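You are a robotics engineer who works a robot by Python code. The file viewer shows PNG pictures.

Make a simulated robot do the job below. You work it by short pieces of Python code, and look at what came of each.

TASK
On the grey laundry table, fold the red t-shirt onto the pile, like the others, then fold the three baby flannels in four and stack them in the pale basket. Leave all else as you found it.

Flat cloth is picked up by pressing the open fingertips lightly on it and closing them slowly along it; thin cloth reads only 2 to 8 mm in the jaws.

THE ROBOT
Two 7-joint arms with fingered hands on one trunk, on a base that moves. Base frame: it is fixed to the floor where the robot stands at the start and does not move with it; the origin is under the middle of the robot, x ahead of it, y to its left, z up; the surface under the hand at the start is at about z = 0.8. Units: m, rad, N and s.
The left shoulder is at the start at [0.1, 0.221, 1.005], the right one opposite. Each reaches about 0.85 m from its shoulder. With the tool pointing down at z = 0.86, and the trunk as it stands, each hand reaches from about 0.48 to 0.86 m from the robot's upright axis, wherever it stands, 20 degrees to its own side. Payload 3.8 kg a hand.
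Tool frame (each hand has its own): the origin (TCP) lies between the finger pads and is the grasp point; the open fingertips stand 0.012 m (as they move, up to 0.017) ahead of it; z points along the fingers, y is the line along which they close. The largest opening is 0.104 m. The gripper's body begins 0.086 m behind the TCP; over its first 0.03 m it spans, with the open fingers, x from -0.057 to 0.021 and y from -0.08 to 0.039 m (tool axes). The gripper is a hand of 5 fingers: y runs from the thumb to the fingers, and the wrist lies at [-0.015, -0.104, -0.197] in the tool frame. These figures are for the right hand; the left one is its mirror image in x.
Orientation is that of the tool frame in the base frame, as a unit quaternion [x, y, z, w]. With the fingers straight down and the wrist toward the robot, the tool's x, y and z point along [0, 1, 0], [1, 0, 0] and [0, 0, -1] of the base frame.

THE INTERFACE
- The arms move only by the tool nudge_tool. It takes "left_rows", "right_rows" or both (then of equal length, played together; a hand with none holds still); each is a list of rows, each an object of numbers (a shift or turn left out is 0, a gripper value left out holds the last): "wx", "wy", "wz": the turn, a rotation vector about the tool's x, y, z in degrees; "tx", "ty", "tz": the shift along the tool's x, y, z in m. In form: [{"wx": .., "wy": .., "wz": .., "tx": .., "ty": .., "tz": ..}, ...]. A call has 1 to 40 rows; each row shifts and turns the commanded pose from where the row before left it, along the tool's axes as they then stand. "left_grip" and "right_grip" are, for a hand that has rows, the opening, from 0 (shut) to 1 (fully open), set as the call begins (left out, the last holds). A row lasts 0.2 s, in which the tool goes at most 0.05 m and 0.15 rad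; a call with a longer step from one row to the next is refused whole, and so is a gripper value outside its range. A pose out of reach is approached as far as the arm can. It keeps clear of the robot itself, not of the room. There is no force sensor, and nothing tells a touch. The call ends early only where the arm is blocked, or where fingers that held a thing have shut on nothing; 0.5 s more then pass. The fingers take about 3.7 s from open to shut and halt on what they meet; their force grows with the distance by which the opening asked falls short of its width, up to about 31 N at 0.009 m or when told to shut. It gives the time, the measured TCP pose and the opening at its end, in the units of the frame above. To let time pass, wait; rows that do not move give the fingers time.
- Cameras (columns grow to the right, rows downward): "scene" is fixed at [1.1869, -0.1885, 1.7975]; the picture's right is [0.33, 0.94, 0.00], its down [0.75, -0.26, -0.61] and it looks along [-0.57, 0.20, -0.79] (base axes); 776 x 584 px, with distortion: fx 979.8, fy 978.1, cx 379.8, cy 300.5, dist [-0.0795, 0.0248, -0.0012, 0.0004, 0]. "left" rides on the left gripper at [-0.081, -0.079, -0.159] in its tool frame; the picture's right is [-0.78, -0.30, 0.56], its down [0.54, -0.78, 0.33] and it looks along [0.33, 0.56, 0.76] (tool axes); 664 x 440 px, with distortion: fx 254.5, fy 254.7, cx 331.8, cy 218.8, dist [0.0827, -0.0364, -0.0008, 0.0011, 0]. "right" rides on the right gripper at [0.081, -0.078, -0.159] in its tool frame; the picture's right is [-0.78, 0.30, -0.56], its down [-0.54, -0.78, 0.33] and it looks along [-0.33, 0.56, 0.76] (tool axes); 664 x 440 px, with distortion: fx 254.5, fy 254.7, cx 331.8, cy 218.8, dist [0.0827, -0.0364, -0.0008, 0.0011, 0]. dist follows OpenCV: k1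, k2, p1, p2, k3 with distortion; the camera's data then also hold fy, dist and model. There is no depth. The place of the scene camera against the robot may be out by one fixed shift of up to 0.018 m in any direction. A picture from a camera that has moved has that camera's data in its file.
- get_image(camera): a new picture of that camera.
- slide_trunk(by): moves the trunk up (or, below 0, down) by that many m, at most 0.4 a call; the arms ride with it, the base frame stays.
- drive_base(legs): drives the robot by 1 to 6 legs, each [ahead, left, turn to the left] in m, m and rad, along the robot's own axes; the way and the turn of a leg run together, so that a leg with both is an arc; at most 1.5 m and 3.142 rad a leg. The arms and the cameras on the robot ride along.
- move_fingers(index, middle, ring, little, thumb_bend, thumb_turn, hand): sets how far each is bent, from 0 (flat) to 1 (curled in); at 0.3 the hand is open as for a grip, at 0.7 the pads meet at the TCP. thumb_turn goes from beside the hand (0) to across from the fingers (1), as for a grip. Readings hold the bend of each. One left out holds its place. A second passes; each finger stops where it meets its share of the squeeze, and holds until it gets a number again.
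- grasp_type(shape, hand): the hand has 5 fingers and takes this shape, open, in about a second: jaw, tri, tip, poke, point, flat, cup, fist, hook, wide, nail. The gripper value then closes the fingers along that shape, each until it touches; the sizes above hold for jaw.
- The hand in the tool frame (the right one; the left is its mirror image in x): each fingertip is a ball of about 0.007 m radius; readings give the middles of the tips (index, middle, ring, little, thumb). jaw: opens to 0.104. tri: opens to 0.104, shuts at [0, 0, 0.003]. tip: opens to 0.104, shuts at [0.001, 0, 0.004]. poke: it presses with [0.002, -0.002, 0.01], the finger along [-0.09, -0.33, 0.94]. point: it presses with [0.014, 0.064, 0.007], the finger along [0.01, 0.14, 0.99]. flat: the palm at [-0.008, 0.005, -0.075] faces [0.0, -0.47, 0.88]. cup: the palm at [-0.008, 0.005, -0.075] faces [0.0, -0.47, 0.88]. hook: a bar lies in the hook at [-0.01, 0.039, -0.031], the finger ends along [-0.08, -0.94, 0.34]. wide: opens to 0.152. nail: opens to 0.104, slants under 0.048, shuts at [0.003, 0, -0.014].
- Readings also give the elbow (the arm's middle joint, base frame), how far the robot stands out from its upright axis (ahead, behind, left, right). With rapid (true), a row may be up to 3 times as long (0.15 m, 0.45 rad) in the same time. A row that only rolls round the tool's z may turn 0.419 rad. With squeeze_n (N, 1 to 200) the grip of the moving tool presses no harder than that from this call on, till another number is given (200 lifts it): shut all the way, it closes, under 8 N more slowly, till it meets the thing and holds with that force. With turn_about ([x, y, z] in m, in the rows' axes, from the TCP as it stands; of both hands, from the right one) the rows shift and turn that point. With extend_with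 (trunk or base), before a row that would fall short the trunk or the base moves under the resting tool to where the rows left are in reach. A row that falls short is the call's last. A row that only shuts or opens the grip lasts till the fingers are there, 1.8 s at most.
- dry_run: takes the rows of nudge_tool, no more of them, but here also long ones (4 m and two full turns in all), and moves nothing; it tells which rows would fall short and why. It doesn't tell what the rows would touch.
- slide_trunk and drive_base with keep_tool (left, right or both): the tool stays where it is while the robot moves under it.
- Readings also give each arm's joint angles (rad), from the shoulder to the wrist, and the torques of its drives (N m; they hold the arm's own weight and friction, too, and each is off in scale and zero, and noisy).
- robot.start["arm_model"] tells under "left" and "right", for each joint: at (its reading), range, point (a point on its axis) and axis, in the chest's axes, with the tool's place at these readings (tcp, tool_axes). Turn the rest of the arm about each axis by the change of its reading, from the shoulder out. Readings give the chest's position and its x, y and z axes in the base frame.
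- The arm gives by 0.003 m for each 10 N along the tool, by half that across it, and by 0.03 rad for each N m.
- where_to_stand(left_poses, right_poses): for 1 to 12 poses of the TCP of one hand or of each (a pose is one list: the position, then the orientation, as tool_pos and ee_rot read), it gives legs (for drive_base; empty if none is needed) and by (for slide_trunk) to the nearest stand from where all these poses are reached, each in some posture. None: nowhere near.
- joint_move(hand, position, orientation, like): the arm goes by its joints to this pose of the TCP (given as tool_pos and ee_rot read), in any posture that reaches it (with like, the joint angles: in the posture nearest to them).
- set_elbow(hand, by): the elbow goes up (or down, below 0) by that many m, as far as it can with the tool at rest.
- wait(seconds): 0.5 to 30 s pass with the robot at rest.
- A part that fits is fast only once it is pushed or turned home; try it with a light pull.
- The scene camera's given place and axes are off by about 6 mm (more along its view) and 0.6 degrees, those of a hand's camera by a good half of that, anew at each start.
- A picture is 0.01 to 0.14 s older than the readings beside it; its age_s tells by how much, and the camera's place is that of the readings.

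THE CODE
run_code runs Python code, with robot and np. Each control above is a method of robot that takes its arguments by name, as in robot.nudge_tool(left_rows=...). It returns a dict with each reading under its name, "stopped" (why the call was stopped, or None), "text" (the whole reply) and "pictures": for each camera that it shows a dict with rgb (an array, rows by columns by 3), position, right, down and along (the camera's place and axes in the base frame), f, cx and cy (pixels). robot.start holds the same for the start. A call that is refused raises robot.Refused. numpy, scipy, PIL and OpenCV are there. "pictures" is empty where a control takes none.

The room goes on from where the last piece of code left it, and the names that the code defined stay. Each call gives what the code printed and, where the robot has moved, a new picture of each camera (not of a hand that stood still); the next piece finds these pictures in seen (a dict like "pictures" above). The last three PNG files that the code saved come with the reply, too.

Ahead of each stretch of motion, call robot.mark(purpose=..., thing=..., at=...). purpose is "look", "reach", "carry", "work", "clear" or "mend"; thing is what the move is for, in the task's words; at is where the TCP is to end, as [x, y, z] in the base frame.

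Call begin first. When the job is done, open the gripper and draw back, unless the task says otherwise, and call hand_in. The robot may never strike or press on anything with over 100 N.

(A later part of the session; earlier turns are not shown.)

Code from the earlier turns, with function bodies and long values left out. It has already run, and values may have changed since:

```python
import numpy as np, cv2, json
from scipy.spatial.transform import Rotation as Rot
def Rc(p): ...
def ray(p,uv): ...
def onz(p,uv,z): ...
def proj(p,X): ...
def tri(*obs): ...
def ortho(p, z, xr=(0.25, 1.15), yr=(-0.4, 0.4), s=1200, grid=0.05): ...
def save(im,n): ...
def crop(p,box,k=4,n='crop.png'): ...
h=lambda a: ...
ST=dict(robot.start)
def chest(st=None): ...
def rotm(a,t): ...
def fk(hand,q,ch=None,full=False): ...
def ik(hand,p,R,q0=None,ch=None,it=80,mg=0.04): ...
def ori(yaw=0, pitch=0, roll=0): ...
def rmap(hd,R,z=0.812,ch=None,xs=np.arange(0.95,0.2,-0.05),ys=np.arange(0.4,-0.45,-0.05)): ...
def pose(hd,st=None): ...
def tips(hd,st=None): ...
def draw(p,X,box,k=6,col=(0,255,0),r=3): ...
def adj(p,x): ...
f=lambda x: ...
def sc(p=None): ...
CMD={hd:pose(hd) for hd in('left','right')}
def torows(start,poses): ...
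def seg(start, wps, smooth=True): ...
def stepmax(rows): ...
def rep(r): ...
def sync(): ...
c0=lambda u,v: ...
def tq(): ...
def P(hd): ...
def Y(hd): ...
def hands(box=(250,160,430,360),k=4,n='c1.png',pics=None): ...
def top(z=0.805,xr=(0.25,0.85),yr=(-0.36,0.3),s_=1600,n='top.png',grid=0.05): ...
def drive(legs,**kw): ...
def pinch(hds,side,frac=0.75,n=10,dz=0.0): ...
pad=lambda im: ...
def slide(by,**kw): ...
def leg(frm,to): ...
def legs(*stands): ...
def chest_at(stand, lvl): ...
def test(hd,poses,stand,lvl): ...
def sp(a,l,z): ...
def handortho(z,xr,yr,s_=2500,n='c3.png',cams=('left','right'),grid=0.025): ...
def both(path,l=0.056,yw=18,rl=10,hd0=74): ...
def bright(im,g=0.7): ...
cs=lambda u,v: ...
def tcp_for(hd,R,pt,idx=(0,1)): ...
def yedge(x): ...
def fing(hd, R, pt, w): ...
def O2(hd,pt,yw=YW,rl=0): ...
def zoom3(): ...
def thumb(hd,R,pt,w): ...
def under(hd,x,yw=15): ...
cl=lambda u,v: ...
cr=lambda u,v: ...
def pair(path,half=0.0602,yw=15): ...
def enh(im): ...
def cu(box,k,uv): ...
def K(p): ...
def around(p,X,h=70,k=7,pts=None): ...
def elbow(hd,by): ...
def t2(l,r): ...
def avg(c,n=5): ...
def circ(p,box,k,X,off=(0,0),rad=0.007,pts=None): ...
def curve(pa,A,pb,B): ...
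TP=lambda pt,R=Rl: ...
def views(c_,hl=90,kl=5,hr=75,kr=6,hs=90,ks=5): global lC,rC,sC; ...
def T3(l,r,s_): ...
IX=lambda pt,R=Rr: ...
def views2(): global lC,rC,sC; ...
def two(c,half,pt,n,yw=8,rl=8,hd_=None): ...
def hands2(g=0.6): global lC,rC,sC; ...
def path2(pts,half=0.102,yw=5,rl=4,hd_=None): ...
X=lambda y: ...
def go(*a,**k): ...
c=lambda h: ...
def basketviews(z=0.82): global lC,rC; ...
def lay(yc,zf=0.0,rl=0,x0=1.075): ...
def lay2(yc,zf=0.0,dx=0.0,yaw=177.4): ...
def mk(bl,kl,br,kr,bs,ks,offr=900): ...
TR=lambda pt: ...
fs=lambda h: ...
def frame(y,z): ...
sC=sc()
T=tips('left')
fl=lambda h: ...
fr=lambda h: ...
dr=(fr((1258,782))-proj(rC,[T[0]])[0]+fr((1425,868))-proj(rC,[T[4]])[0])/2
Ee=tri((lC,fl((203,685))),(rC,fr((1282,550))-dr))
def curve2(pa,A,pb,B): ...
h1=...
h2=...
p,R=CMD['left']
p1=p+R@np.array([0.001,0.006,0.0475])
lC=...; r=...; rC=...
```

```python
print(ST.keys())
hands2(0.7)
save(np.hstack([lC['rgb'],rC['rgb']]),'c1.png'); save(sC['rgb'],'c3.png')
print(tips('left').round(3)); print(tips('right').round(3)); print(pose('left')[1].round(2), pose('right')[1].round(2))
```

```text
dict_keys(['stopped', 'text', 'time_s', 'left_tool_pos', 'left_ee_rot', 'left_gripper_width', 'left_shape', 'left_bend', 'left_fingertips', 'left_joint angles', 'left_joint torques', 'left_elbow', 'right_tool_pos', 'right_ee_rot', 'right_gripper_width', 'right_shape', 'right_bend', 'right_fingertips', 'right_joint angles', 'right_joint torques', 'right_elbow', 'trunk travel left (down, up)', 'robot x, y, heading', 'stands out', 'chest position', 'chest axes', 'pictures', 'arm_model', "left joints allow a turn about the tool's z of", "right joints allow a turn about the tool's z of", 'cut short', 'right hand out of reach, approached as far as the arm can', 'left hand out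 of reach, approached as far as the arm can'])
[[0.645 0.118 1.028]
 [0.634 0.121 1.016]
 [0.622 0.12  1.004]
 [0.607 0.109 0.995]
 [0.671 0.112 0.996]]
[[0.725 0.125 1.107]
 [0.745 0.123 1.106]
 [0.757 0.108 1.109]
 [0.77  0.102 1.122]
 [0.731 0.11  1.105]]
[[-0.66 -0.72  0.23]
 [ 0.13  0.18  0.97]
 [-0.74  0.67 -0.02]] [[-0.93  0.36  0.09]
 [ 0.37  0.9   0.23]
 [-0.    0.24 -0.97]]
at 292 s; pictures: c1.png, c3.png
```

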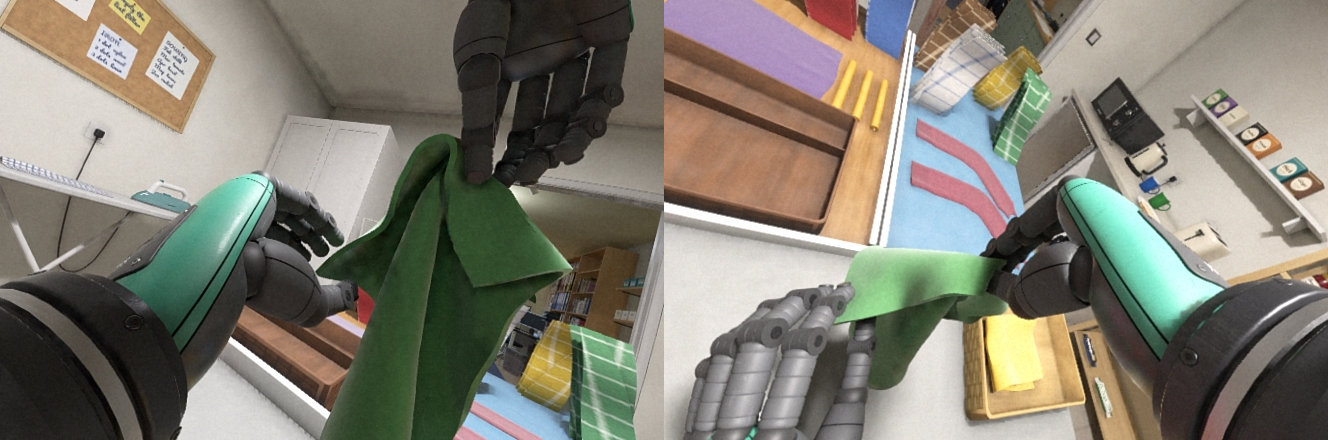

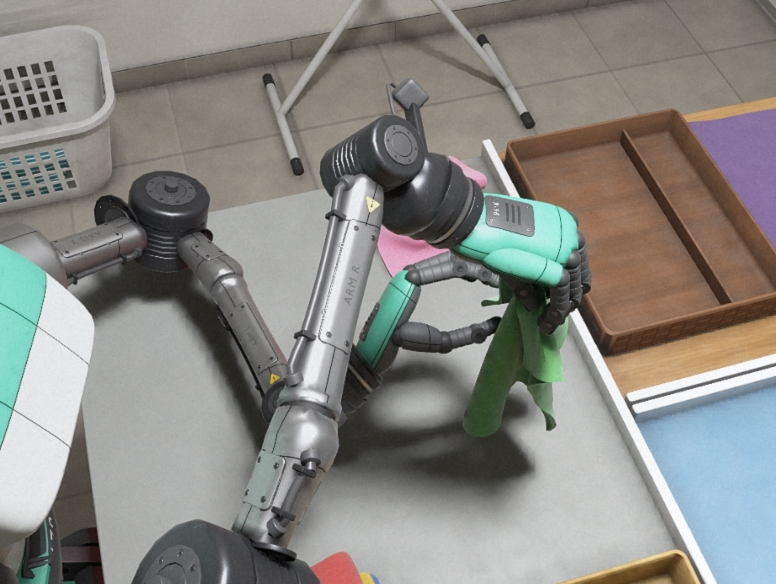

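```python
r=go(left=[(P('left'),None,7)],lg=0)
print(ST['left_gripper_width'])
hands2(0.7)
```

```text
t 294.8 stopped None base [0.7074, -0.5265, 1.525]
  left [0.655  0.1115 1.0097] dev mm [ 0.3 -1.1 -0. ] deg [-0.3  0.  -0.1] w 0.0 [0.68, 0.7, 0.72, 0.72, 0.7, 1.0]
  right [0.7306 0.1197 1.1099] dev mm [ 0.6 -0.3 -0.1] deg [ 0.1 -0.1  0. ] w 0.0 [0.7, 0.68, 0.72, 0.72, 0.68, 1.0]
0.0
at 295 s; pictures: scene, left
```

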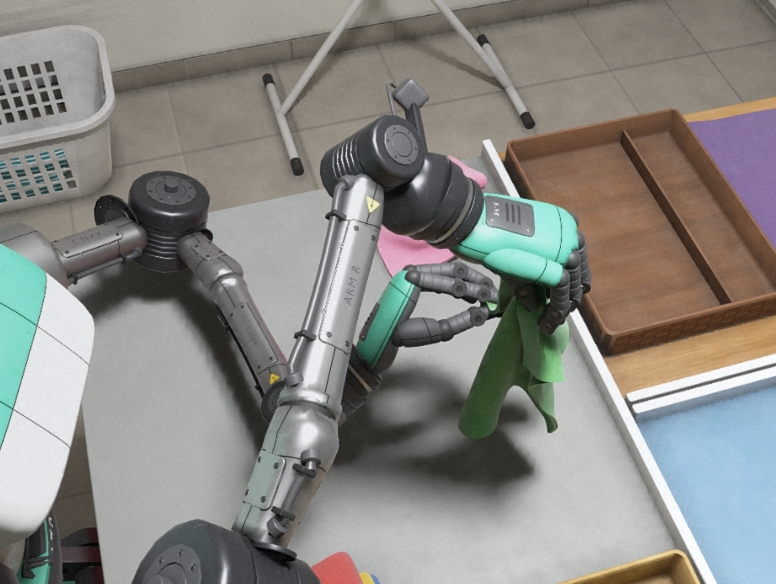

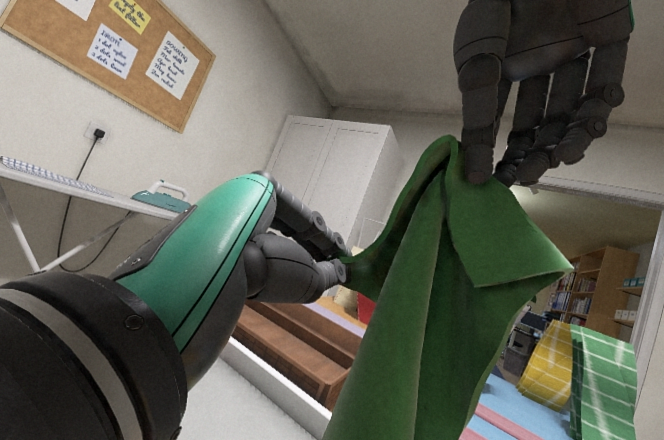

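```python
save(np.hstack([bright(crop(lC,(280,200,440,340),6,None),0.7),bright(crop(rC,(120,220,280,360),6,None),0.8)]),'c2.png')
Lw=[((0.655,0.10,1.05),ori(62,45,-25),6),((0.66,0.085,1.11),ori(62,24,-8),6)]
Rw=[((0.745,0.115,1.115),ori(92,10,15),6),((0.76,0.095,1.10),ori(108,5,35),6)]
a=seg(CMD['left'],Lw,True); b=seg(CMD['right'],Rw,True)
for (pl,Rl),(pr,Rr) in zip(a,b):
    Rl=Rl if isinstance(Rl,np.ndarray) else Rl.as_matrix(); Rr=Rr if isinstance(Rr,np.ndarray) else Rr.as_matrix()
    cl=pl+Rl@[-0.081,-0.079,-0.159]; cr=pr+Rr@[0.081,-0.078,-0.159]
    print(np.linalg.norm(pl-pr).round(3),np.linalg.norm(cl-cr).round(3),cl.round(2),cr.round(2))
go(left=Lw,right=Rw,dry=True)
```

```text
0.125 0.264 [ 0.7  -0.08  1.03] [0.63 0.04 1.25]
0.123 0.25 [ 0.67 -0.09  1.04] [0.64 0.03 1.26]
0.12 0.237 [ 0.64 -0.09  1.05] [0.66 0.02 1.26]
0.118 0.227 [ 0.62 -0.08  1.07] [0.68 0.02 1.27]
0.115 0.22 [ 0.59 -0.08  1.1 ] [0.69 0.01 1.27]
0.112 0.217 [ 0.58 -0.06  1.12] [0.71 0.01 1.27]
0.109 0.212 [ 0.58 -0.07  1.14] [0.73 0.01 1.28]
0.106 0.207 [ 0.6  -0.07  1.16] [0.75 0.01 1.28]
0.103 0.201 [ 0.61 -0.07  1.18] [0.76 0.01 1.28]
0.1 0.196 [ 0.62 -0.07  1.2 ] [0.78 0.01 1.28]
0.1 0.192 [ 0.63 -0.07  1.21] [0.8  0.01 1.27]
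0.101 0.189 [ 0.65 -0.07  1.23] [0.81 0.01 1.27]
{'left_rows': array([0.012, 0.209]), 'right_rows': array([0.007, 0.09 ])}
every row is in reach
left fingertips at the last pose, as now bent (base frame): [[0.67, 0.086, 1.109], [0.656, 0.093, 1.107], [0.637, 0.097, 1.106], [0.621, 0.104, 1.118], [0.659, 0.079, 1.104]]
right fingertips at the last pose, as now bent (base frame): [[0.752, 0.094, 1.102], [0.764, 0.104, 1.09], [0.782, 0.102, 1.084], [0.8, 0.11, 1.086], [0.764, 0.086, 1.096]]
at 295 s; pictures: scene, c2.png
```

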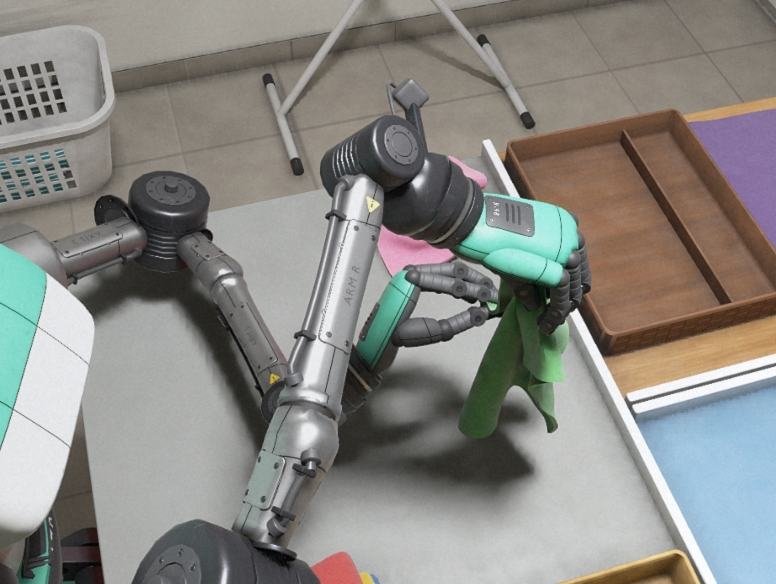

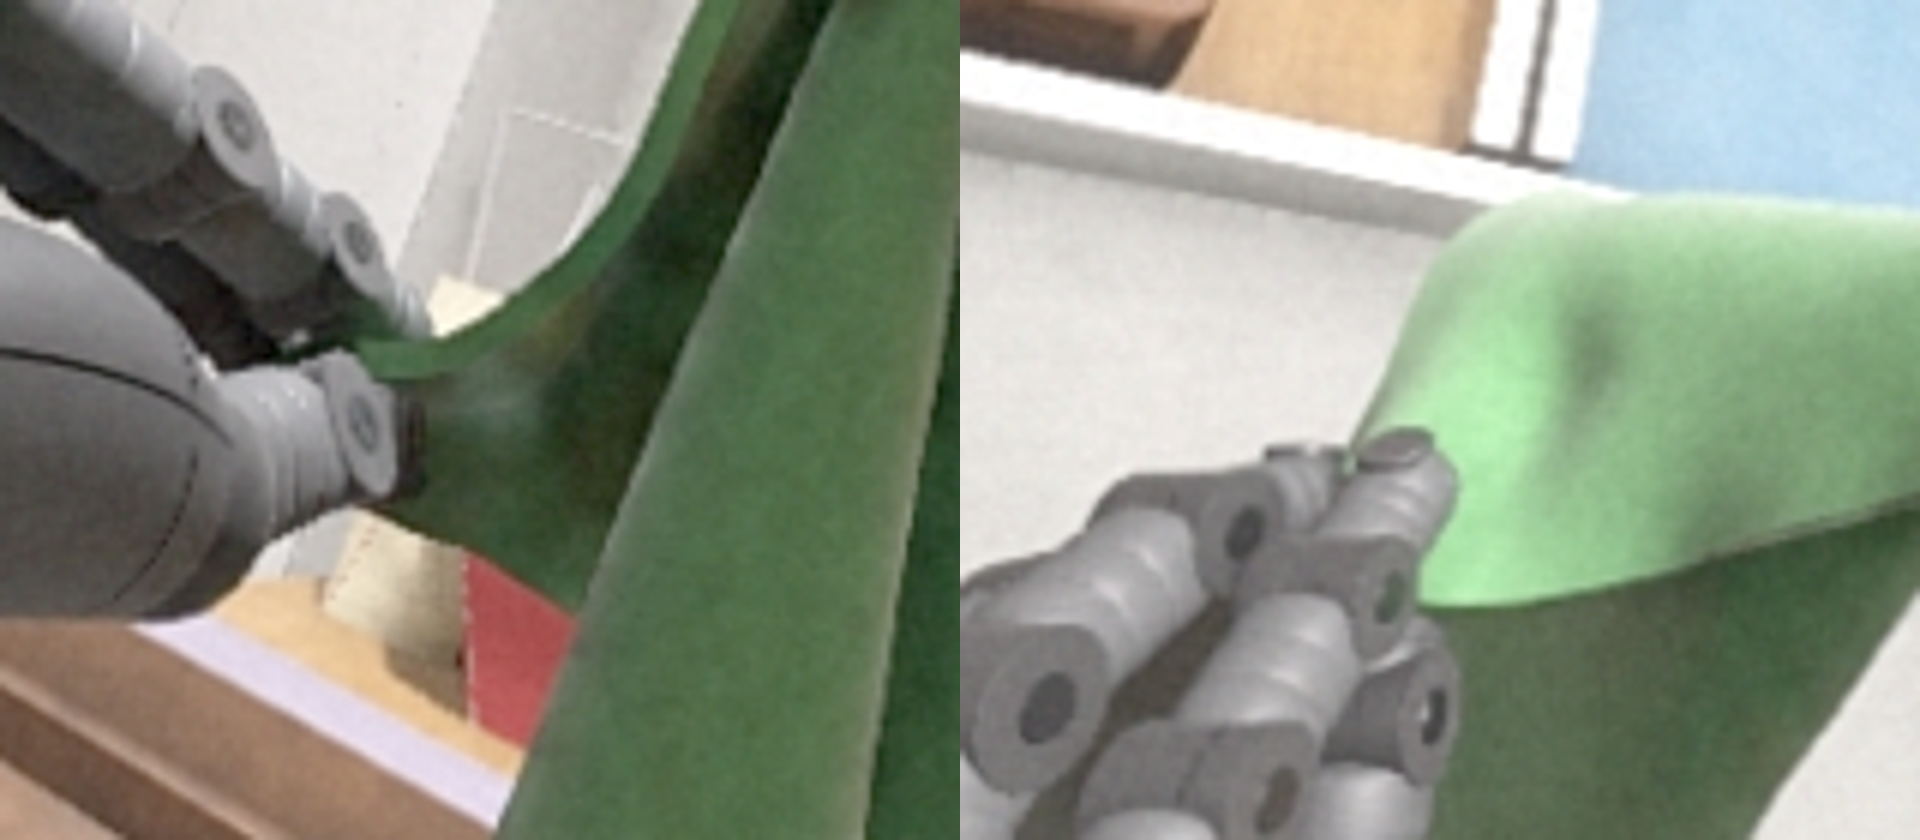

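```python
robot.mark(purpose='work',thing='green flannel',at=[0.66,0.085,1.11])
Lw=[((0.655,0.10,1.065),ori(62,45,-25),9)]
Rw=[((0.752,0.108,1.115),ori(98,8,22),9)]
r=go(left=Lw,right=Rw)
robot.mark(purpose='reach',thing='green flannel',at=[0.82,0.05,1.0])
Lw=[((0.66,0.085,1.11),ori(62,24,-6),6),((0.66,0.085,1.11),None,5)]
Rw=[((0.765,0.104,1.118),ori(102,5,32),3),((0.81,0.075,1.08),ori(105,0,48),4),((0.82,0.05,1.0),ori(105,0,60),4)]
go(left=Lw,right=Rw,dry=True)
r=go(left=Lw,right=Rw,rg=0.32)
print(ST['left_elbow'],ST['right_elbow'])
```

```text
t 298.2 stopped None base [0.7074, -0.5265, 1.525]
  left [0.6556 0.0996 1.0655] dev mm [ 0.6 -0.4  0.5] deg [-0.1 -0.  -0.1] w 0.0 [0.68, 0.7, 0.72, 0.72, 0.7, 1.0]
  right [0.7527 0.1074 1.1152] dev mm [ 0.7 -0.6  0.2] deg [ 0.2  0.2 -0.1] w 0.0 [0.7, 0.68, 0.72, 0.72, 0.68, 1.0]
{'left_rows': array([0.012, 0.082]), 'right_rows': array([0.025, 0.075])}
left hand would fall short: row 1, 2, 3, 4, 5, 6 (row 1: joint 1 at its end (1 is at the shoulder); short by 0.005 m and 0.035 rad; another posture of the arm reaches the last pose; with extend_with the robot looks for a place from which the rows are in reach)
left fingertips at the last pose, as now bent (base frame): [[0.67, 0.086, 1.109], [0.656, 0.093, 1.107], [0.637, 0.097, 1.107], [0.621, 0.103, 1.119], [0.659, 0.08, 1.104]]
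right fingertips at the last pose, as now bent (base frame): [[0.814, 0.05, 1.005], [0.82, 0.056, 0.987], [0.834, 0.052, 0.976], [0.851, 0.059, 0.969], [0.822, 0.04, 0.996]]
t 299.2 stopped None base [0.7075, -0.5265, 1.525]
  left [0.6563 0.0975 1.0719] dev mm [ -3.7  12.5 -38.1] deg [  9.7 -21.2  -9.7] w 0.0 [0.68, 0.7, 0.72, 0.72, 0.7, 1.0]
  right [0.7554 0.1068 1.1182] dev mm [-64.6  56.8 118.2] deg [ 14.  -32.5  -7.6] w 0.0163 [0.63, 0.61, 0.61, 0.61, 0.63, 1.0]
!! {'left hand out of reach, approached as far as the arm can': 'row 1 (row 1: joint 1 at its end (1 is at the shoulder); short by 0.005 m and 0.035 rad)'}
[0.2791, -0.2892, 1.162] [1.0798, -0.2099, 1.1312]
at 299 s; pictures: scene, right, left
```

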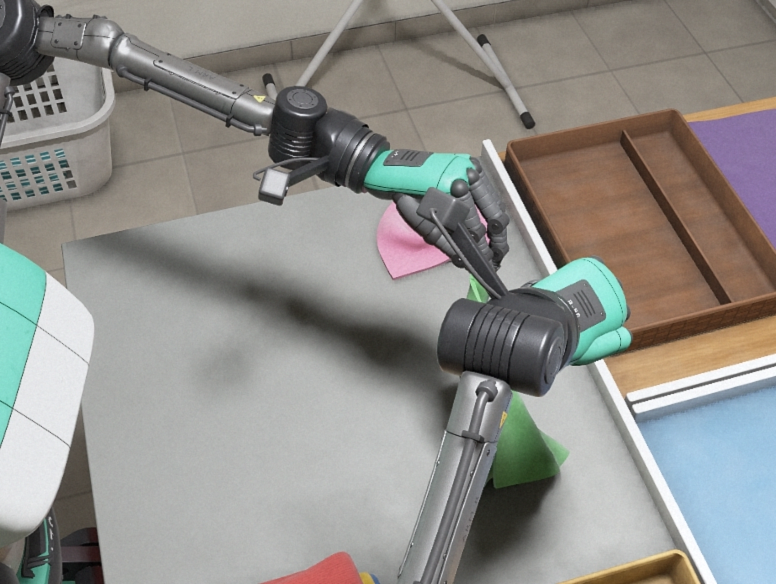

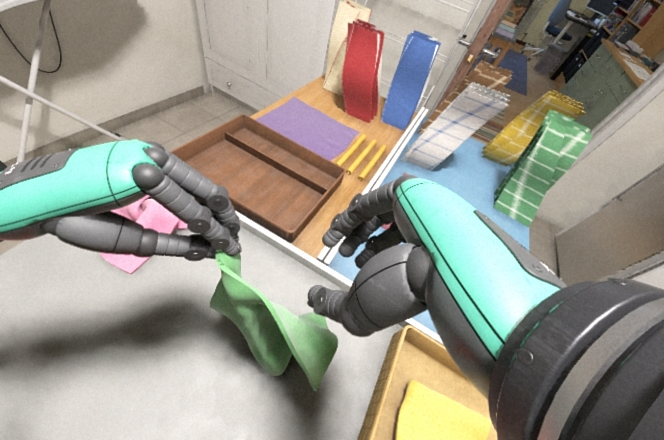

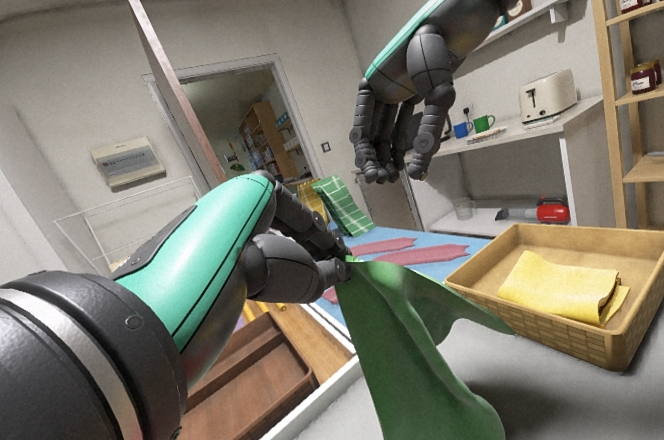

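```python
print(ST['left_joint angles'],ST['left_elbow']); print([j['range'] for j in robot.start['arm_model']['left']['joints']] if 'joints' in robot.start['arm_model']['left'] else robot.start['arm_model']['left'])
print(ST['right_gripper_width'])
for k in list(ST):
    if 'out of reach' in k: ST.pop(k)
views(P('left')+[0.03,0,-0.13],110,4,90,5,100,5)
```

```text
[2.957, 0.909, -2.461, 1.937, 0.712, 0.066, 1.693] [0.2791, -0.2892, 1.162]
{'at': [1.72159, 1.28823, -0.75957, 2.30279, 1.41913, -1.7174, 0.91979], 'range': [[-1.15192, 2.96706], [-0.40143, 2.56563], [-2.56563, 2.56563], [0.03491, 2.51327], [-2.86234, 2.86234], [-2.00713, 2.00713], [-3.00197, 3.00197]], 'point': [[0.0396, 0.1521, 0.0002], [0.0396, 0.2211, 0.0002], [0.0638, 0.3052, 0.0039], [0.1362, 0.4958, 0.0366], [0.1762, 0.4308, 0.1144], [0.2255, 0.2558, 0.2436], [0.271, 0.2561, 0.2127]], 'axis': [[0.0, -1.0, 0.0], [-0.1505, 0.0, 0.9886], [-0.2756, -0.9603, -0.042], [0.7921, -0.2022, -0.576], [-0.2209, 0.7847, -0.5792], [-0.4429, -0.6098, -0.6572], [-0.8273, -0.0045, 0.5617]], 'slides': [False, False, False, False, False, False, False], 'tcp': [0.3881, 0.2416, 0.0907], 'tool_axes': [[-0.0065, 1.0, -0.0015], [0.9465, 0.0066, 0.3227], [0.3227, 0.0007, -0.9465]]}
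0.0163
box (301, 220, 521, 440) k 4
box (160, 221, 340, 401) k 5
Traceback (most recent call last):
  File "code148", line 5, in <module>
    views(P('left')+[0.03,0,-0.13],110,4,90,5,100,5)
    ~~~~~^^^^^^^^^^^^^^^^^^^^^^^^^^^^^^^^^^^^^^^^^^^
  File "code88", line 8, in views
    save(np.hstack([bright(around(lC,c_,hl,kl),0.8),bright(around(rC,c_,hr,kr),0.8)]),'c2.png'); save(around(sC,c_,hs,ks),'c3.png')
         ~~~~~~~~~^^^^^^^^^^^^^^^^^^^^^^^^^^^^^^^^^^^^^^^^^^^^^^^^^^^^^^^^^^^^^^^^^^^
ValueError: all the input array dimensions except for the concatenation axis must match exactly, but along dimension 0, the array at index 0 has size 880 and the array at index 1 has size 900
at 304 s; pictures: none, as the robot has not moved
```

```python
Rw=[((0.81,0.075,1.08),ori(105,0,44),4),((0.82,0.05,1.0),ori(105,0,60),5)]
for Lw in ([((0.66,0.085,1.11),ori(62,24,-6),7)],[((0.66,0.085,1.11),ori(70,28,0),7)],[((0.66,0.10,1.075),ori(72,35,-5),4),((0.66,0.085,1.11),ori(68,26,0),4)],[((0.64,0.085,1.11),ori(75,30,0),7)]):
    go(left=Lw,right=Rw,dry=True)
```

```text
{'left_rows': array([0.006, 0.063]), 'right_rows': array([0.022, 0.092])}
left hand would fall short: row 1, 2, 3, 4, 5, 6, 7 (row 1: joint 1 at its end (1 is at the shoulder); short by 0.005 m and 0.052 rad; another posture of the arm reaches the last pose; with extend_with the robot looks for a place from which the rows are in reach)
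left fingertips at the last pose, as now bent (base frame): [[0.67, 0.086, 1.109], [0.656, 0.093, 1.107], [0.637, 0.097, 1.107], [0.62, 0.103, 1.119], [0.659, 0.08, 1.105]]
right fingertips at the last pose, as now bent (base frame): [[0.808, 0.072, 1.003], [0.816, 0.074, 0.988], [0.827, 0.077, 0.975], [0.844, 0.084, 0.968], [0.824, 0.025, 0.998]]
{'left_rows': array([0.006, 0.08 ]), 'right_rows': array([0.022, 0.092])}
left hand would fall short: row 1, 2, 3, 4, 5, 6, 7 (row 1: joint 1 at its end (1 is at the shoulder); short by 0.005 m and 0.07 rad; another posture of the arm reaches the last pose; with extend_with the robot looks for a place from which the rows are in reach)
left fingertips at the last pose, as now bent (base frame): [[0.669, 0.088, 1.109], [0.654, 0.093, 1.108], [0.635, 0.093, 1.109], [0.618, 0.095, 1.123], [0.659, 0.081, 1.104]]
right fingertips at the last pose, as now bent (base frame): [[0.808, 0.072, 1.003], [0.816, 0.074, 0.988], [0.827, 0.077, 0.975], [0.844, 0.084, 0.968], [0.824, 0.025, 0.998]]
{'left_rows': array([0.014, 0.117]), 'right_rows': array([0.022, 0.092])}
left hand would fall short: row 1, 2, 3, 4, 7 (row 1: joint 1 at its end (1 is at the shoulder); short by 0.001 m and 0.087 rad; another posture of the arm reaches the last pose; with extend_with the robot looks for a place from which the rows are in reach)
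left fingertips at the last pose, as now bent (base frame): [[0.669, 0.088, 1.108], [0.654, 0.093, 1.108], [0.635, 0.094, 1.109], [0.619, 0.097, 1.123], [0.659, 0.081, 1.105]]
right fingertips at the last pose, as now bent (base frame): [[0.808, 0.072, 1.003], [0.816, 0.074, 0.988], [0.827, 0.077, 0.975], [0.844, 0.084, 0.968], [0.824, 0.025, 0.998]]
{'left_rows': array([0.006, 0.087]), 'right_rows': array([0.022, 0.092])}
left hand would fall short: row 1, 2, 3, 4, 5, 6, 7 (row 1: joint 1 at its end (1 is at the shoulder); short by 0.005 m and 0.07 rad; another posture of the arm reaches the last pose; with extend_with the robot looks for a place from which the rows are in reach)
left fingertips at the last pose, as now bent (base frame): [[0.649, 0.089, 1.109], [0.633, 0.092, 1.108], [0.614, 0.091, 1.109], [0.597, 0.09, 1.123], [0.639, 0.081, 1.104]]
right fingertips at the last pose, as now bent (base frame): [[0.808, 0.072, 1.003], [0.816, 0.074, 0.988], [0.827, 0.077, 0.975], [0.844, 0.084, 0.968], [0.824, 0.025, 0.998]]
at 305 s; pictures: scene, right
```

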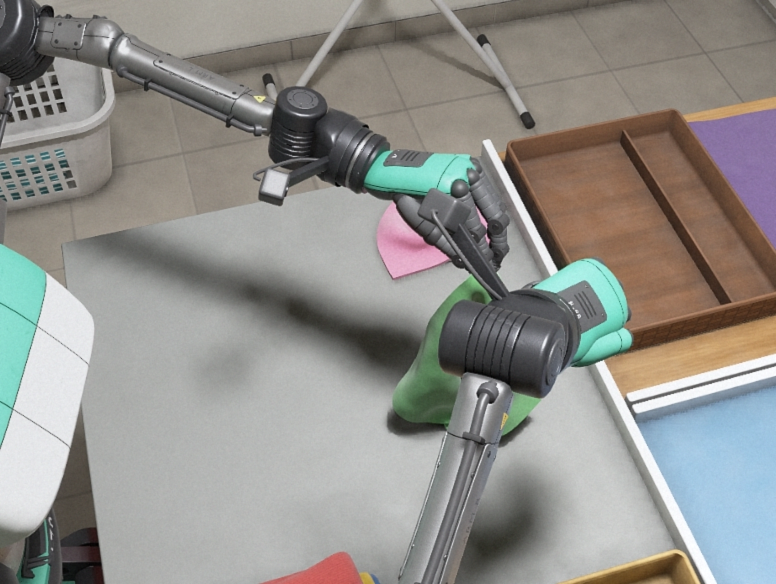

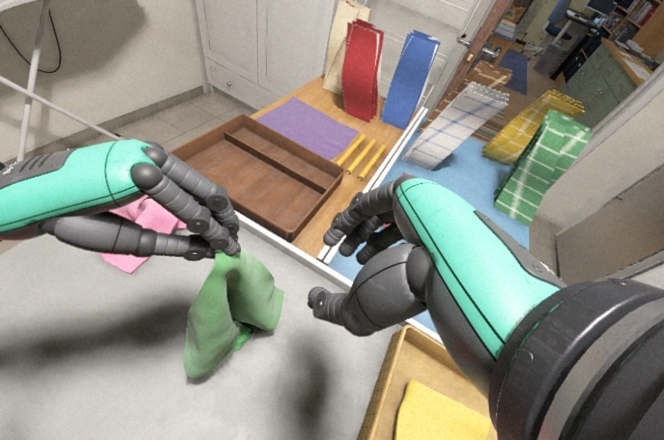

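```python
robot.mark(purpose='work',thing='green flannel',at=[0.66,0.085,1.11])
elbow('left',-0.12); sync()
Lw=[((0.66,0.085,1.11),ori(62,24,-6),8)]
r=go(left=Lw,right=Rw,dry=True)
if 'every row is in reach' in r['text']:
    robot.mark(purpose='reach',thing='green flannel',at=[0.82,0.05,1.0])
    r=go(left=Lw,right=Rw); print(ST['left_elbow'],ST['right_elbow'],ST['left_joint angles'])
```

```text
left None [0.2722, -0.284, 1.147] [2.89, 0.955, -2.374, 1.939, -0.155, 0.049, 2.517] 306.9
{'left_rows': array([0.005, 0.056]), 'right_rows': array([0.022, 0.092])}
left hand would fall short: row 2, 3, 4, 5, 6, 7, 8 (row 2: joint 1, 7 at its end (1 is at the shoulder); short by 0.006 m and 0.052 rad; another posture of the arm reaches the last pose; with extend_with the robot looks for a place from which the rows are in reach)
left fingertips at the last pose, as now bent (base frame): [[0.67, 0.086, 1.109], [0.655, 0.093, 1.107], [0.637, 0.097, 1.107], [0.62, 0.103, 1.119], [0.659, 0.08, 1.105]]
right fingertips at the last pose, as now bent (base frame): [[0.807, 0.071, 1.004], [0.815, 0.073, 0.989], [0.827, 0.076, 0.976], [0.844, 0.084, 0.969], [0.824, 0.025, 0.999]]
at 307 s; pictures: scene
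```

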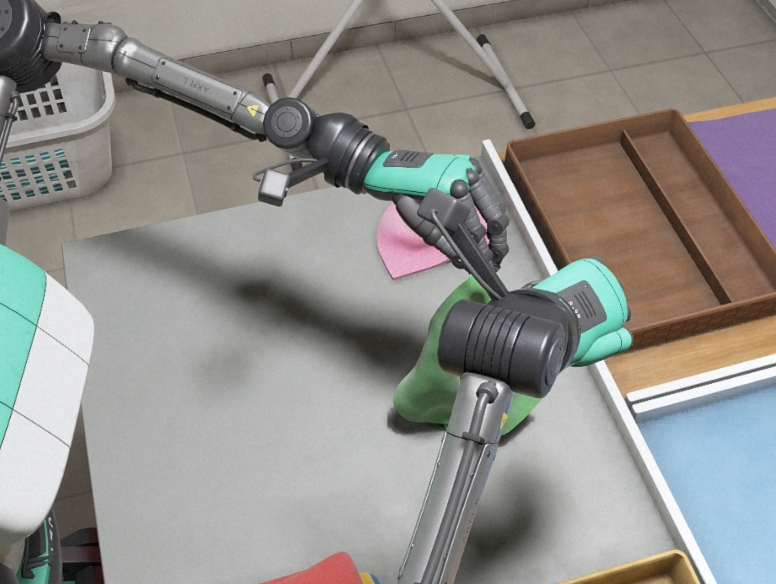

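```python
from scipy.optimize import least_squares
AM=robot.start['arm_model']
def fk(hd,q,st=None):
    st=st or ST; m=AM[hd]; R=np.eye(3); t=np.zeros(3); pts=[]
    for i in range(7):
        a=np.array(m['axis'][i],float); a/=np.linalg.norm(a); p=np.array(m['point'][i],float)
        pts.append(R@p+t)
        Ri=Rot.from_rotvec(a*(q[i]-m['at'][i])).as_matrix()
        t=t+R@(p-Ri@p); R=R@Ri
    C=np.array(st['chest axes'],float); C=C.T if True else C; c=np.array(st['chest position'],float)
    Rt=R@np.array(m['tool_axes'],float).T
    return C@(R@np.array(m['tcp'])+t)+c, C@Rt, np.array([C@p+c for p in pts])
print(ST['chest axes'],ST['chest position'])
for hd in('left','right'):
    p,R,pts=fk(hd,ST[hd+'_joint angles']); print(p.round(3),P(hd),np.degrees(Rot.from_matrix(R.T@pose(hd)[1]).magnitude()),pts[3].round(3),ST[hd+'_elbow'])
def ik(hd,p,R,q0,ez=None):
    rg=np.array(AM[hd]['range'])
    def f(q):
        p_,R_,pts=fk(hd,q); e=[(p_-p)*10,Rot.from_matrix(R.T@R_).as_rotvec()]
        e.append([(pts[3][2]-ez)*2] if ez is not None else 0.002*(q-q0)); return np.concatenate(e)
    s=least_squares(f,np.clip(q0,rg[:,0]+.01,rg[:,1]-.01),bounds=(rg[:,0],rg[:,1])); return s.x,np.linalg.norm(s.fun[:6])
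for ez in(0.98,1.02,1.06,1.10,1.14):
    q,e=ik('left',np.array([0.66,0.085,1.11]),ori(62,24,-6),np.array([2.4,1.0,-1.6,1.95,1.4,-0.7,0.9]),ez); print(ez,q.round(2),round(e,4),fk('left',q)[2][3].round(3))
```

```text
[[0.0398, 0.9458, -0.3222], [-0.9991, 0.0421, 0.0], [0.0136, 0.322, 0.9467]] [0.7123, -0.4589, 1.0159]
[0.657 0.097 1.071] [0.6565 0.0979 1.0715] 0.13078481863805613 [ 0.272 -0.283  1.147] [0.2722, -0.284, 1.147]
[0.756 0.107 1.118] [0.7556 0.1078 1.1171] 0.10223254246397045 [ 1.08  -0.209  1.13 ] [1.0799, -0.21, 1.1298]
0.98 [ 1.71  0.51 -0.55  1.78  1.03 -1.55  0.47] 0.0 [ 0.375 -0.145  0.98 ]
1.02 [ 1.88  0.69 -0.8   1.78  1.2  -1.37  0.56] 0.0 [ 0.335 -0.165  1.02 ]
1.06 [ 2.09  0.8  -1.08  1.78  1.35 -1.2   0.61] 0.0 [ 0.311 -0.189  1.06 ]
1.1 [ 2.35  0.86 -1.4   1.78  1.49 -1.04  0.64] 0.0 [ 0.299 -0.214  1.1  ]
1.14 [ 2.62  0.86 -1.73  1.78  1.63 -0.88  0.64] 0.0 [ 0.298 -0.241  1.14 ]
at 307 s; pictures: none, as the robot has not moved
```

```python
q0=np.array(ST['left_joint angles'])
for ez in (1.10,1.14):
    q1,e=ik('left',np.array([0.66,0.085,1.11]),ori(62,24,-6),np.array([2.4,1.0,-1.6,1.95,1.4,-0.7,0.9]),ez)
    print(ez)
    for s_ in np.linspace(0,1,9):
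        p,R,pts=fk('left',q0+(q1-q0)*s_); print(p.round(3),R[:,2].round(2),(p+R@[-0.081,-0.079,-0.159]).round(2))
print(P('right')+pose('right')[1]@[0.081,-0.078,-0.159])
```

```text
1.1
[0.657 0.097 1.071] [ 0.64  0.36 -0.67] [ 0.58 -0.07  1.15]
[0.667 0.114 1.111] [ 0.65  0.48 -0.59] [ 0.6  -0.06  1.16]
[0.668 0.129 1.141] [ 0.62  0.57 -0.53] [ 0.62 -0.06  1.18]
[0.663 0.141 1.159] [ 0.56  0.64 -0.52] [ 0.63 -0.05  1.2 ]
[0.657 0.149 1.164] [ 0.49  0.67 -0.56] [ 0.64 -0.04  1.21]
[0.653 0.148 1.157] [ 0.42  0.64 -0.64] [ 0.65 -0.04  1.22]
[0.652 0.138 1.143] [ 0.37  0.57 -0.74] [ 0.65 -0.04  1.22]
[0.655 0.117 1.125] [ 0.32  0.45 -0.83] [ 0.66 -0.05  1.23]
[0.66  0.085 1.11 ] [ 0.28  0.31 -0.91] [ 0.65 -0.07  1.23]
1.14
[0.657 0.097 1.071] [ 0.64  0.36 -0.67] [ 0.58 -0.07  1.15]
[0.66  0.113 1.108] [ 0.65  0.47 -0.6 ] [ 0.59 -0.06  1.16]
[0.657 0.128 1.135] [ 0.61  0.56 -0.56] [ 0.61 -0.05  1.18]
[0.651 0.14  1.151] [ 0.56  0.62 -0.55] [ 0.62 -0.05  1.19]
[0.645 0.147 1.155] [ 0.49  0.64 -0.59] [ 0.63 -0.04  1.21]
[0.642 0.147 1.15 ] [ 0.42  0.62 -0.66] [ 0.64 -0.04  1.21]
[0.643 0.137 1.138] [ 0.37  0.55 -0.75] [ 0.64 -0.04  1.22]
[0.649 0.116 1.123] [ 0.32  0.44 -0.84] [ 0.65 -0.05  1.22]
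[0.66  0.085 1.11 ] [ 0.28  0.31 -0.91] [ 0.65 -0.07  1.23]
[0.76610422 0.00930593 1.28477403]
at 307 s; pictures: none, as the robot has not moved
```

```python
robot.mark(purpose='reach',thing='green flannel',at=[0.83,0.05,1.0])
Rw=[((0.815,0.075,1.08),ori(105,0,44),4),((0.83,0.05,1.0),ori(105,0,60),5)]
r=go(right=Rw)
def jmove(hd,p,R,like):
    r=robot.joint_move(hand=hd,position=[float(v) for v in p],orientation=[float(v) for v in Rot.from_matrix(R).as_quat()],like=[float(v) for v in like])
    ST.update({k:v for k,v in r.items() if k!='pictures'}); sync(); rep(r); print(ST[hd+'_joint angles'],ST[hd+'_elbow']); return r
robot.mark(purpose='work',thing='green flannel',at=[0.66,0.085,1.11])
q1,e=ik('left',np.array([0.66,0.085,1.11]),ori(62,24,-6),np.array([2.4,1.0,-1.6,1.95,1.4,-0.7,0.9]),1.10)
r=jmove('left',(0.66,0.085,1.11),ori(62,24,-6),q1)
```

```text
t 309.7 stopped None base [0.7074, -0.5264, 1.525]
  left [0.6564 0.0976 1.072 ] dev mm [-0.1 -0.3  0.5] deg [0. 0. 0.] w 0.0 [0.68, 0.7, 0.72, 0.72, 0.7, 1.0]
  right [0.8306 0.0494 0.9999] dev mm [ 0.6 -0.6 -0.1] deg [-0.  -0.3 -0.1] w 0.0345 [0.57, 0.57, 0.57, 0.57, 0.57, 1.0]
Traceback (most recent call last):
  File "code153", line 9, in <module>
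    r=jmove('left',(0.66,0.085,1.11),ori(62,24,-6),q1)
  File "code153", line 5, in jmove
    r=robot.joint_move(hand=hd,position=[float(v) for v in p],orientation=[float(v) for v in Rot.from_matrix(R).as_quat()],like=[float(v) for v in like])
Refused: it found no way there; nothing moved
at 310 s; pictures: scene, right
```

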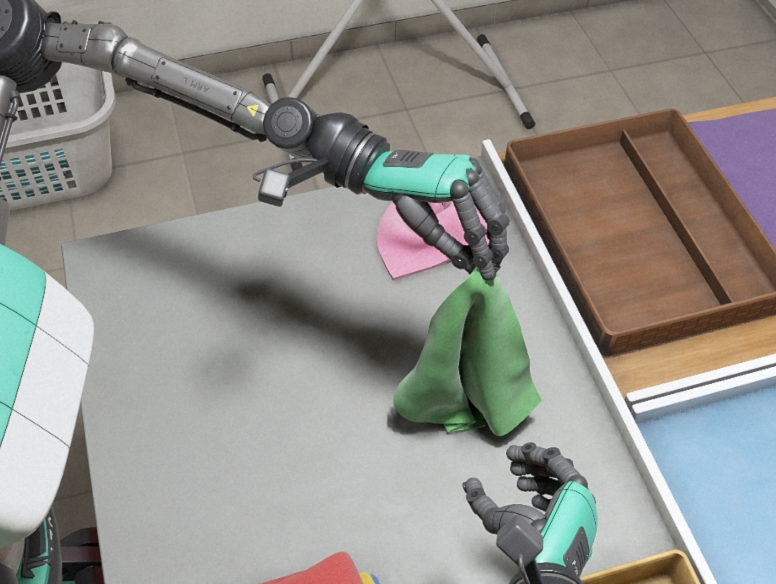

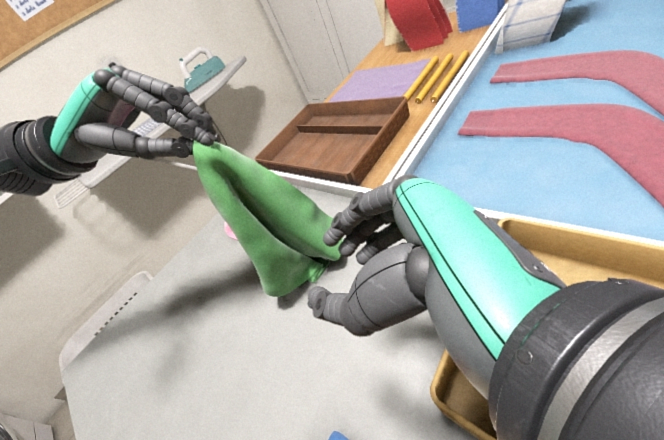

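```python
pT=np.array([0.66,0.085,1.11]); RT=ori(78,24,0)
q0=np.array(ST['left_joint angles'])
q1,e=ik('left',pT,RT,np.array([2.4,1.0,-1.6,1.95,1.4,-0.7,0.9]),1.12); print(q1.round(2),e)
# bend the wrist about joint 6 first, the tool staying near its place
def ikw(p,j5,j6,s57,ez,qi):
    def f(x):
        q=np.r_[x,j5,j6,s57-j5]; p_,R_,pts=fk('left',q); return np.r_[(p_-p)*10,(pts[3][2]-ez)*3]
    x=least_squares(f,qi[:4]).x; return np.r_[x,j5,j6,s57-j5]
for j5,j6 in((-0.155,-0.3),(0.3,-0.4),(0.8,-0.6),(1.2,-0.9)):
    q=ikw(P('left')+[0,0,0.01],j5,j6,2.36,1.13,q0); p,R,_=fk('left',q); print(q.round(2),R[:,2].round(2),R[:,1].round(2))
print(RT[:,2].round(2),RT[:,1].round(2))
qa=ikw(np.array([0.657,0.10,1.075]),-0.1,-0.35,2.36,1.14,q0); Ra=fk('left',qa)[1]
qb=ikw(np.array([0.658,0.097,1.09]),0.8,-0.6,2.36,1.13,q0); Rb=fk('left',qb)[1]
Lw=[((0.657,0.10,1.075),Ra,3),((0.658,0.097,1.09),Rb,4),(pT,RT,4)]
r=go(left=Lw,dry=True)
r=go(left=[((0.657,0.10,1.075),Ra,3),(pT,RT,7)],dry=True)
```

```text
[ 2.39  0.73 -1.41  1.83  1.18 -1.33  1.  ] 3.158046450689663e-14
[ 2.83  1.02 -2.32  2.09 -0.16 -0.3   2.51] [ 0.66  0.53 -0.53] [0.13 0.62 0.77]
[ 2.81  1.02 -2.23  2.11  0.3  -0.4   2.06] [ 0.58  0.56 -0.59] [0.12 0.65 0.75]
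[ 2.72  0.98 -2.04  2.09  0.8  -0.6   1.56] [ 0.44  0.55 -0.7 ] [0.15 0.73 0.67]
[ 2.58  0.89 -1.77  1.95  1.2  -0.9   1.16] [ 0.28  0.43 -0.86] [0.19 0.85 0.49]
[ 0.08  0.4  -0.91] [0.19 0.89 0.41]
{'left_rows': array([0.007, 0.116])}
every row is in reach
left fingertips at the last pose, as now bent (base frame): [[0.668, 0.089, 1.108], [0.652, 0.091, 1.108], [0.634, 0.089, 1.11], [0.617, 0.089, 1.124], [0.659, 0.08, 1.105]]
{'left_rows': array([0.008, 0.099])}
every row is in reach
left fingertips at the last pose, as now bent (base frame): [[0.668, 0.089, 1.108], [0.653, 0.091, 1.108], [0.634, 0.089, 1.11], [0.617, 0.089, 1.124], [0.659, 0.08, 1.105]]
at 310 s; pictures: scene
```

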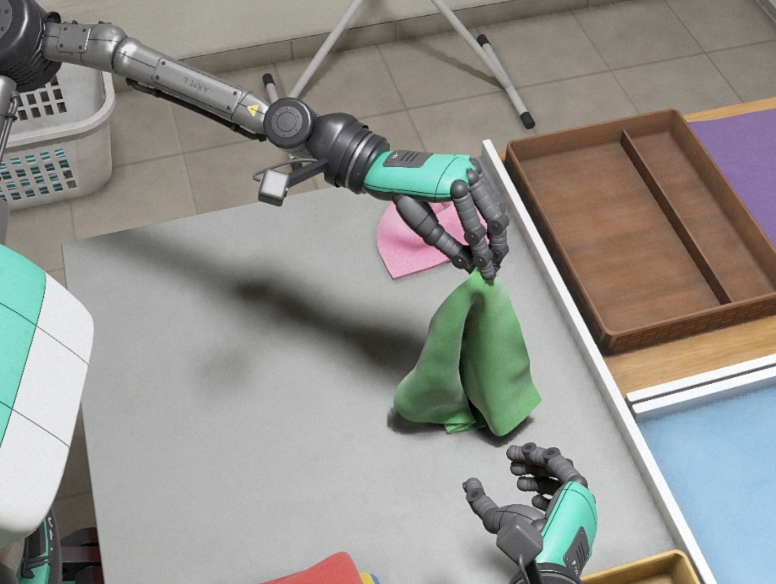

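```python
pT=np.array([0.66,0.085,1.14]); RT=ori(80,26,0)
Lw=[((0.657,0.10,1.085),Ra,3),(pT,RT,8)]
r=go(left=Lw,dry=True)
if 'every row is in reach' in r['text']:
    robot.mark(purpose='work',thing='green flannel',at=list(pT))
    r=go(left=Lw); print(ST['left_joint angles'],ST['left_elbow'])
```

```text
{'left_rows': array([0.009, 0.086])}
every row is in reach
left fingertips at the last pose, as now bent (base frame): [[0.668, 0.089, 1.138], [0.652, 0.091, 1.138], [0.634, 0.088, 1.14], [0.617, 0.087, 1.154], [0.66, 0.08, 1.135]]
t 312.5 stopped None base [0.7074, -0.5264, 1.525]
  left [0.6605 0.0843 1.1411] dev mm [ 0.5 -0.7  1.1] deg [-0.  -0.   0.5] w 0.0 [0.69, 0.7, 0.72, 0.72, 0.7, 1.0]
  right [0.8302 0.0491 1.0008] dev mm [ 0.2 -0.9  0.8] deg [ 0.   0.2 -0.2] w 0.0345 [0.57, 0.57, 0.57, 0.57, 0.57, 1.0]
[2.862, 0.667, -1.902, 1.782, 1.421, -1.091, 1.093] [0.341, -0.258, 1.202]
at 313 s; pictures: scene, left
```

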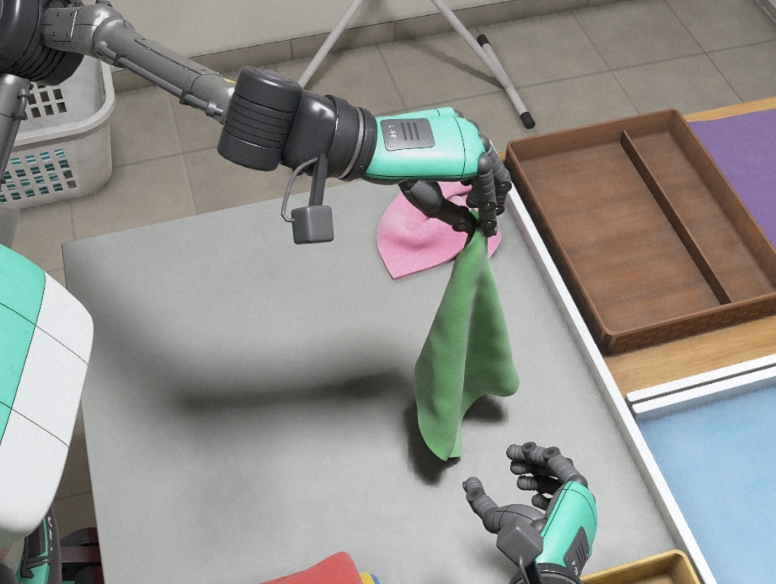

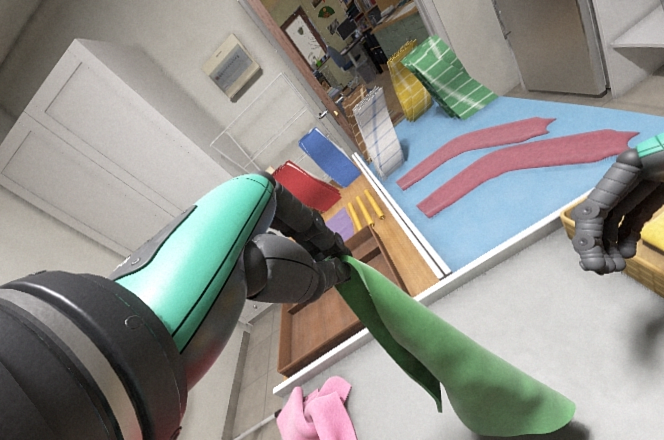

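```python
import time; time.sleep(2.5)
lC=avg('left',3); rC=avg('right',3); sC=sc(avg('scene',3))
save(np.hstack([bright(crop(lC,(320,230,600,440),4,None),0.7),bright(crop(rC,(150,90,360,300),4,None),0.8)]),'c2.png')
save(bright(crop(sC,(370,190,570,490),4,None),0.8),'c3.png'); save(rC['rgb'],'c1.png')
```

```text
at 316 s; pictures: c2.png, c3.png, c1.png
```

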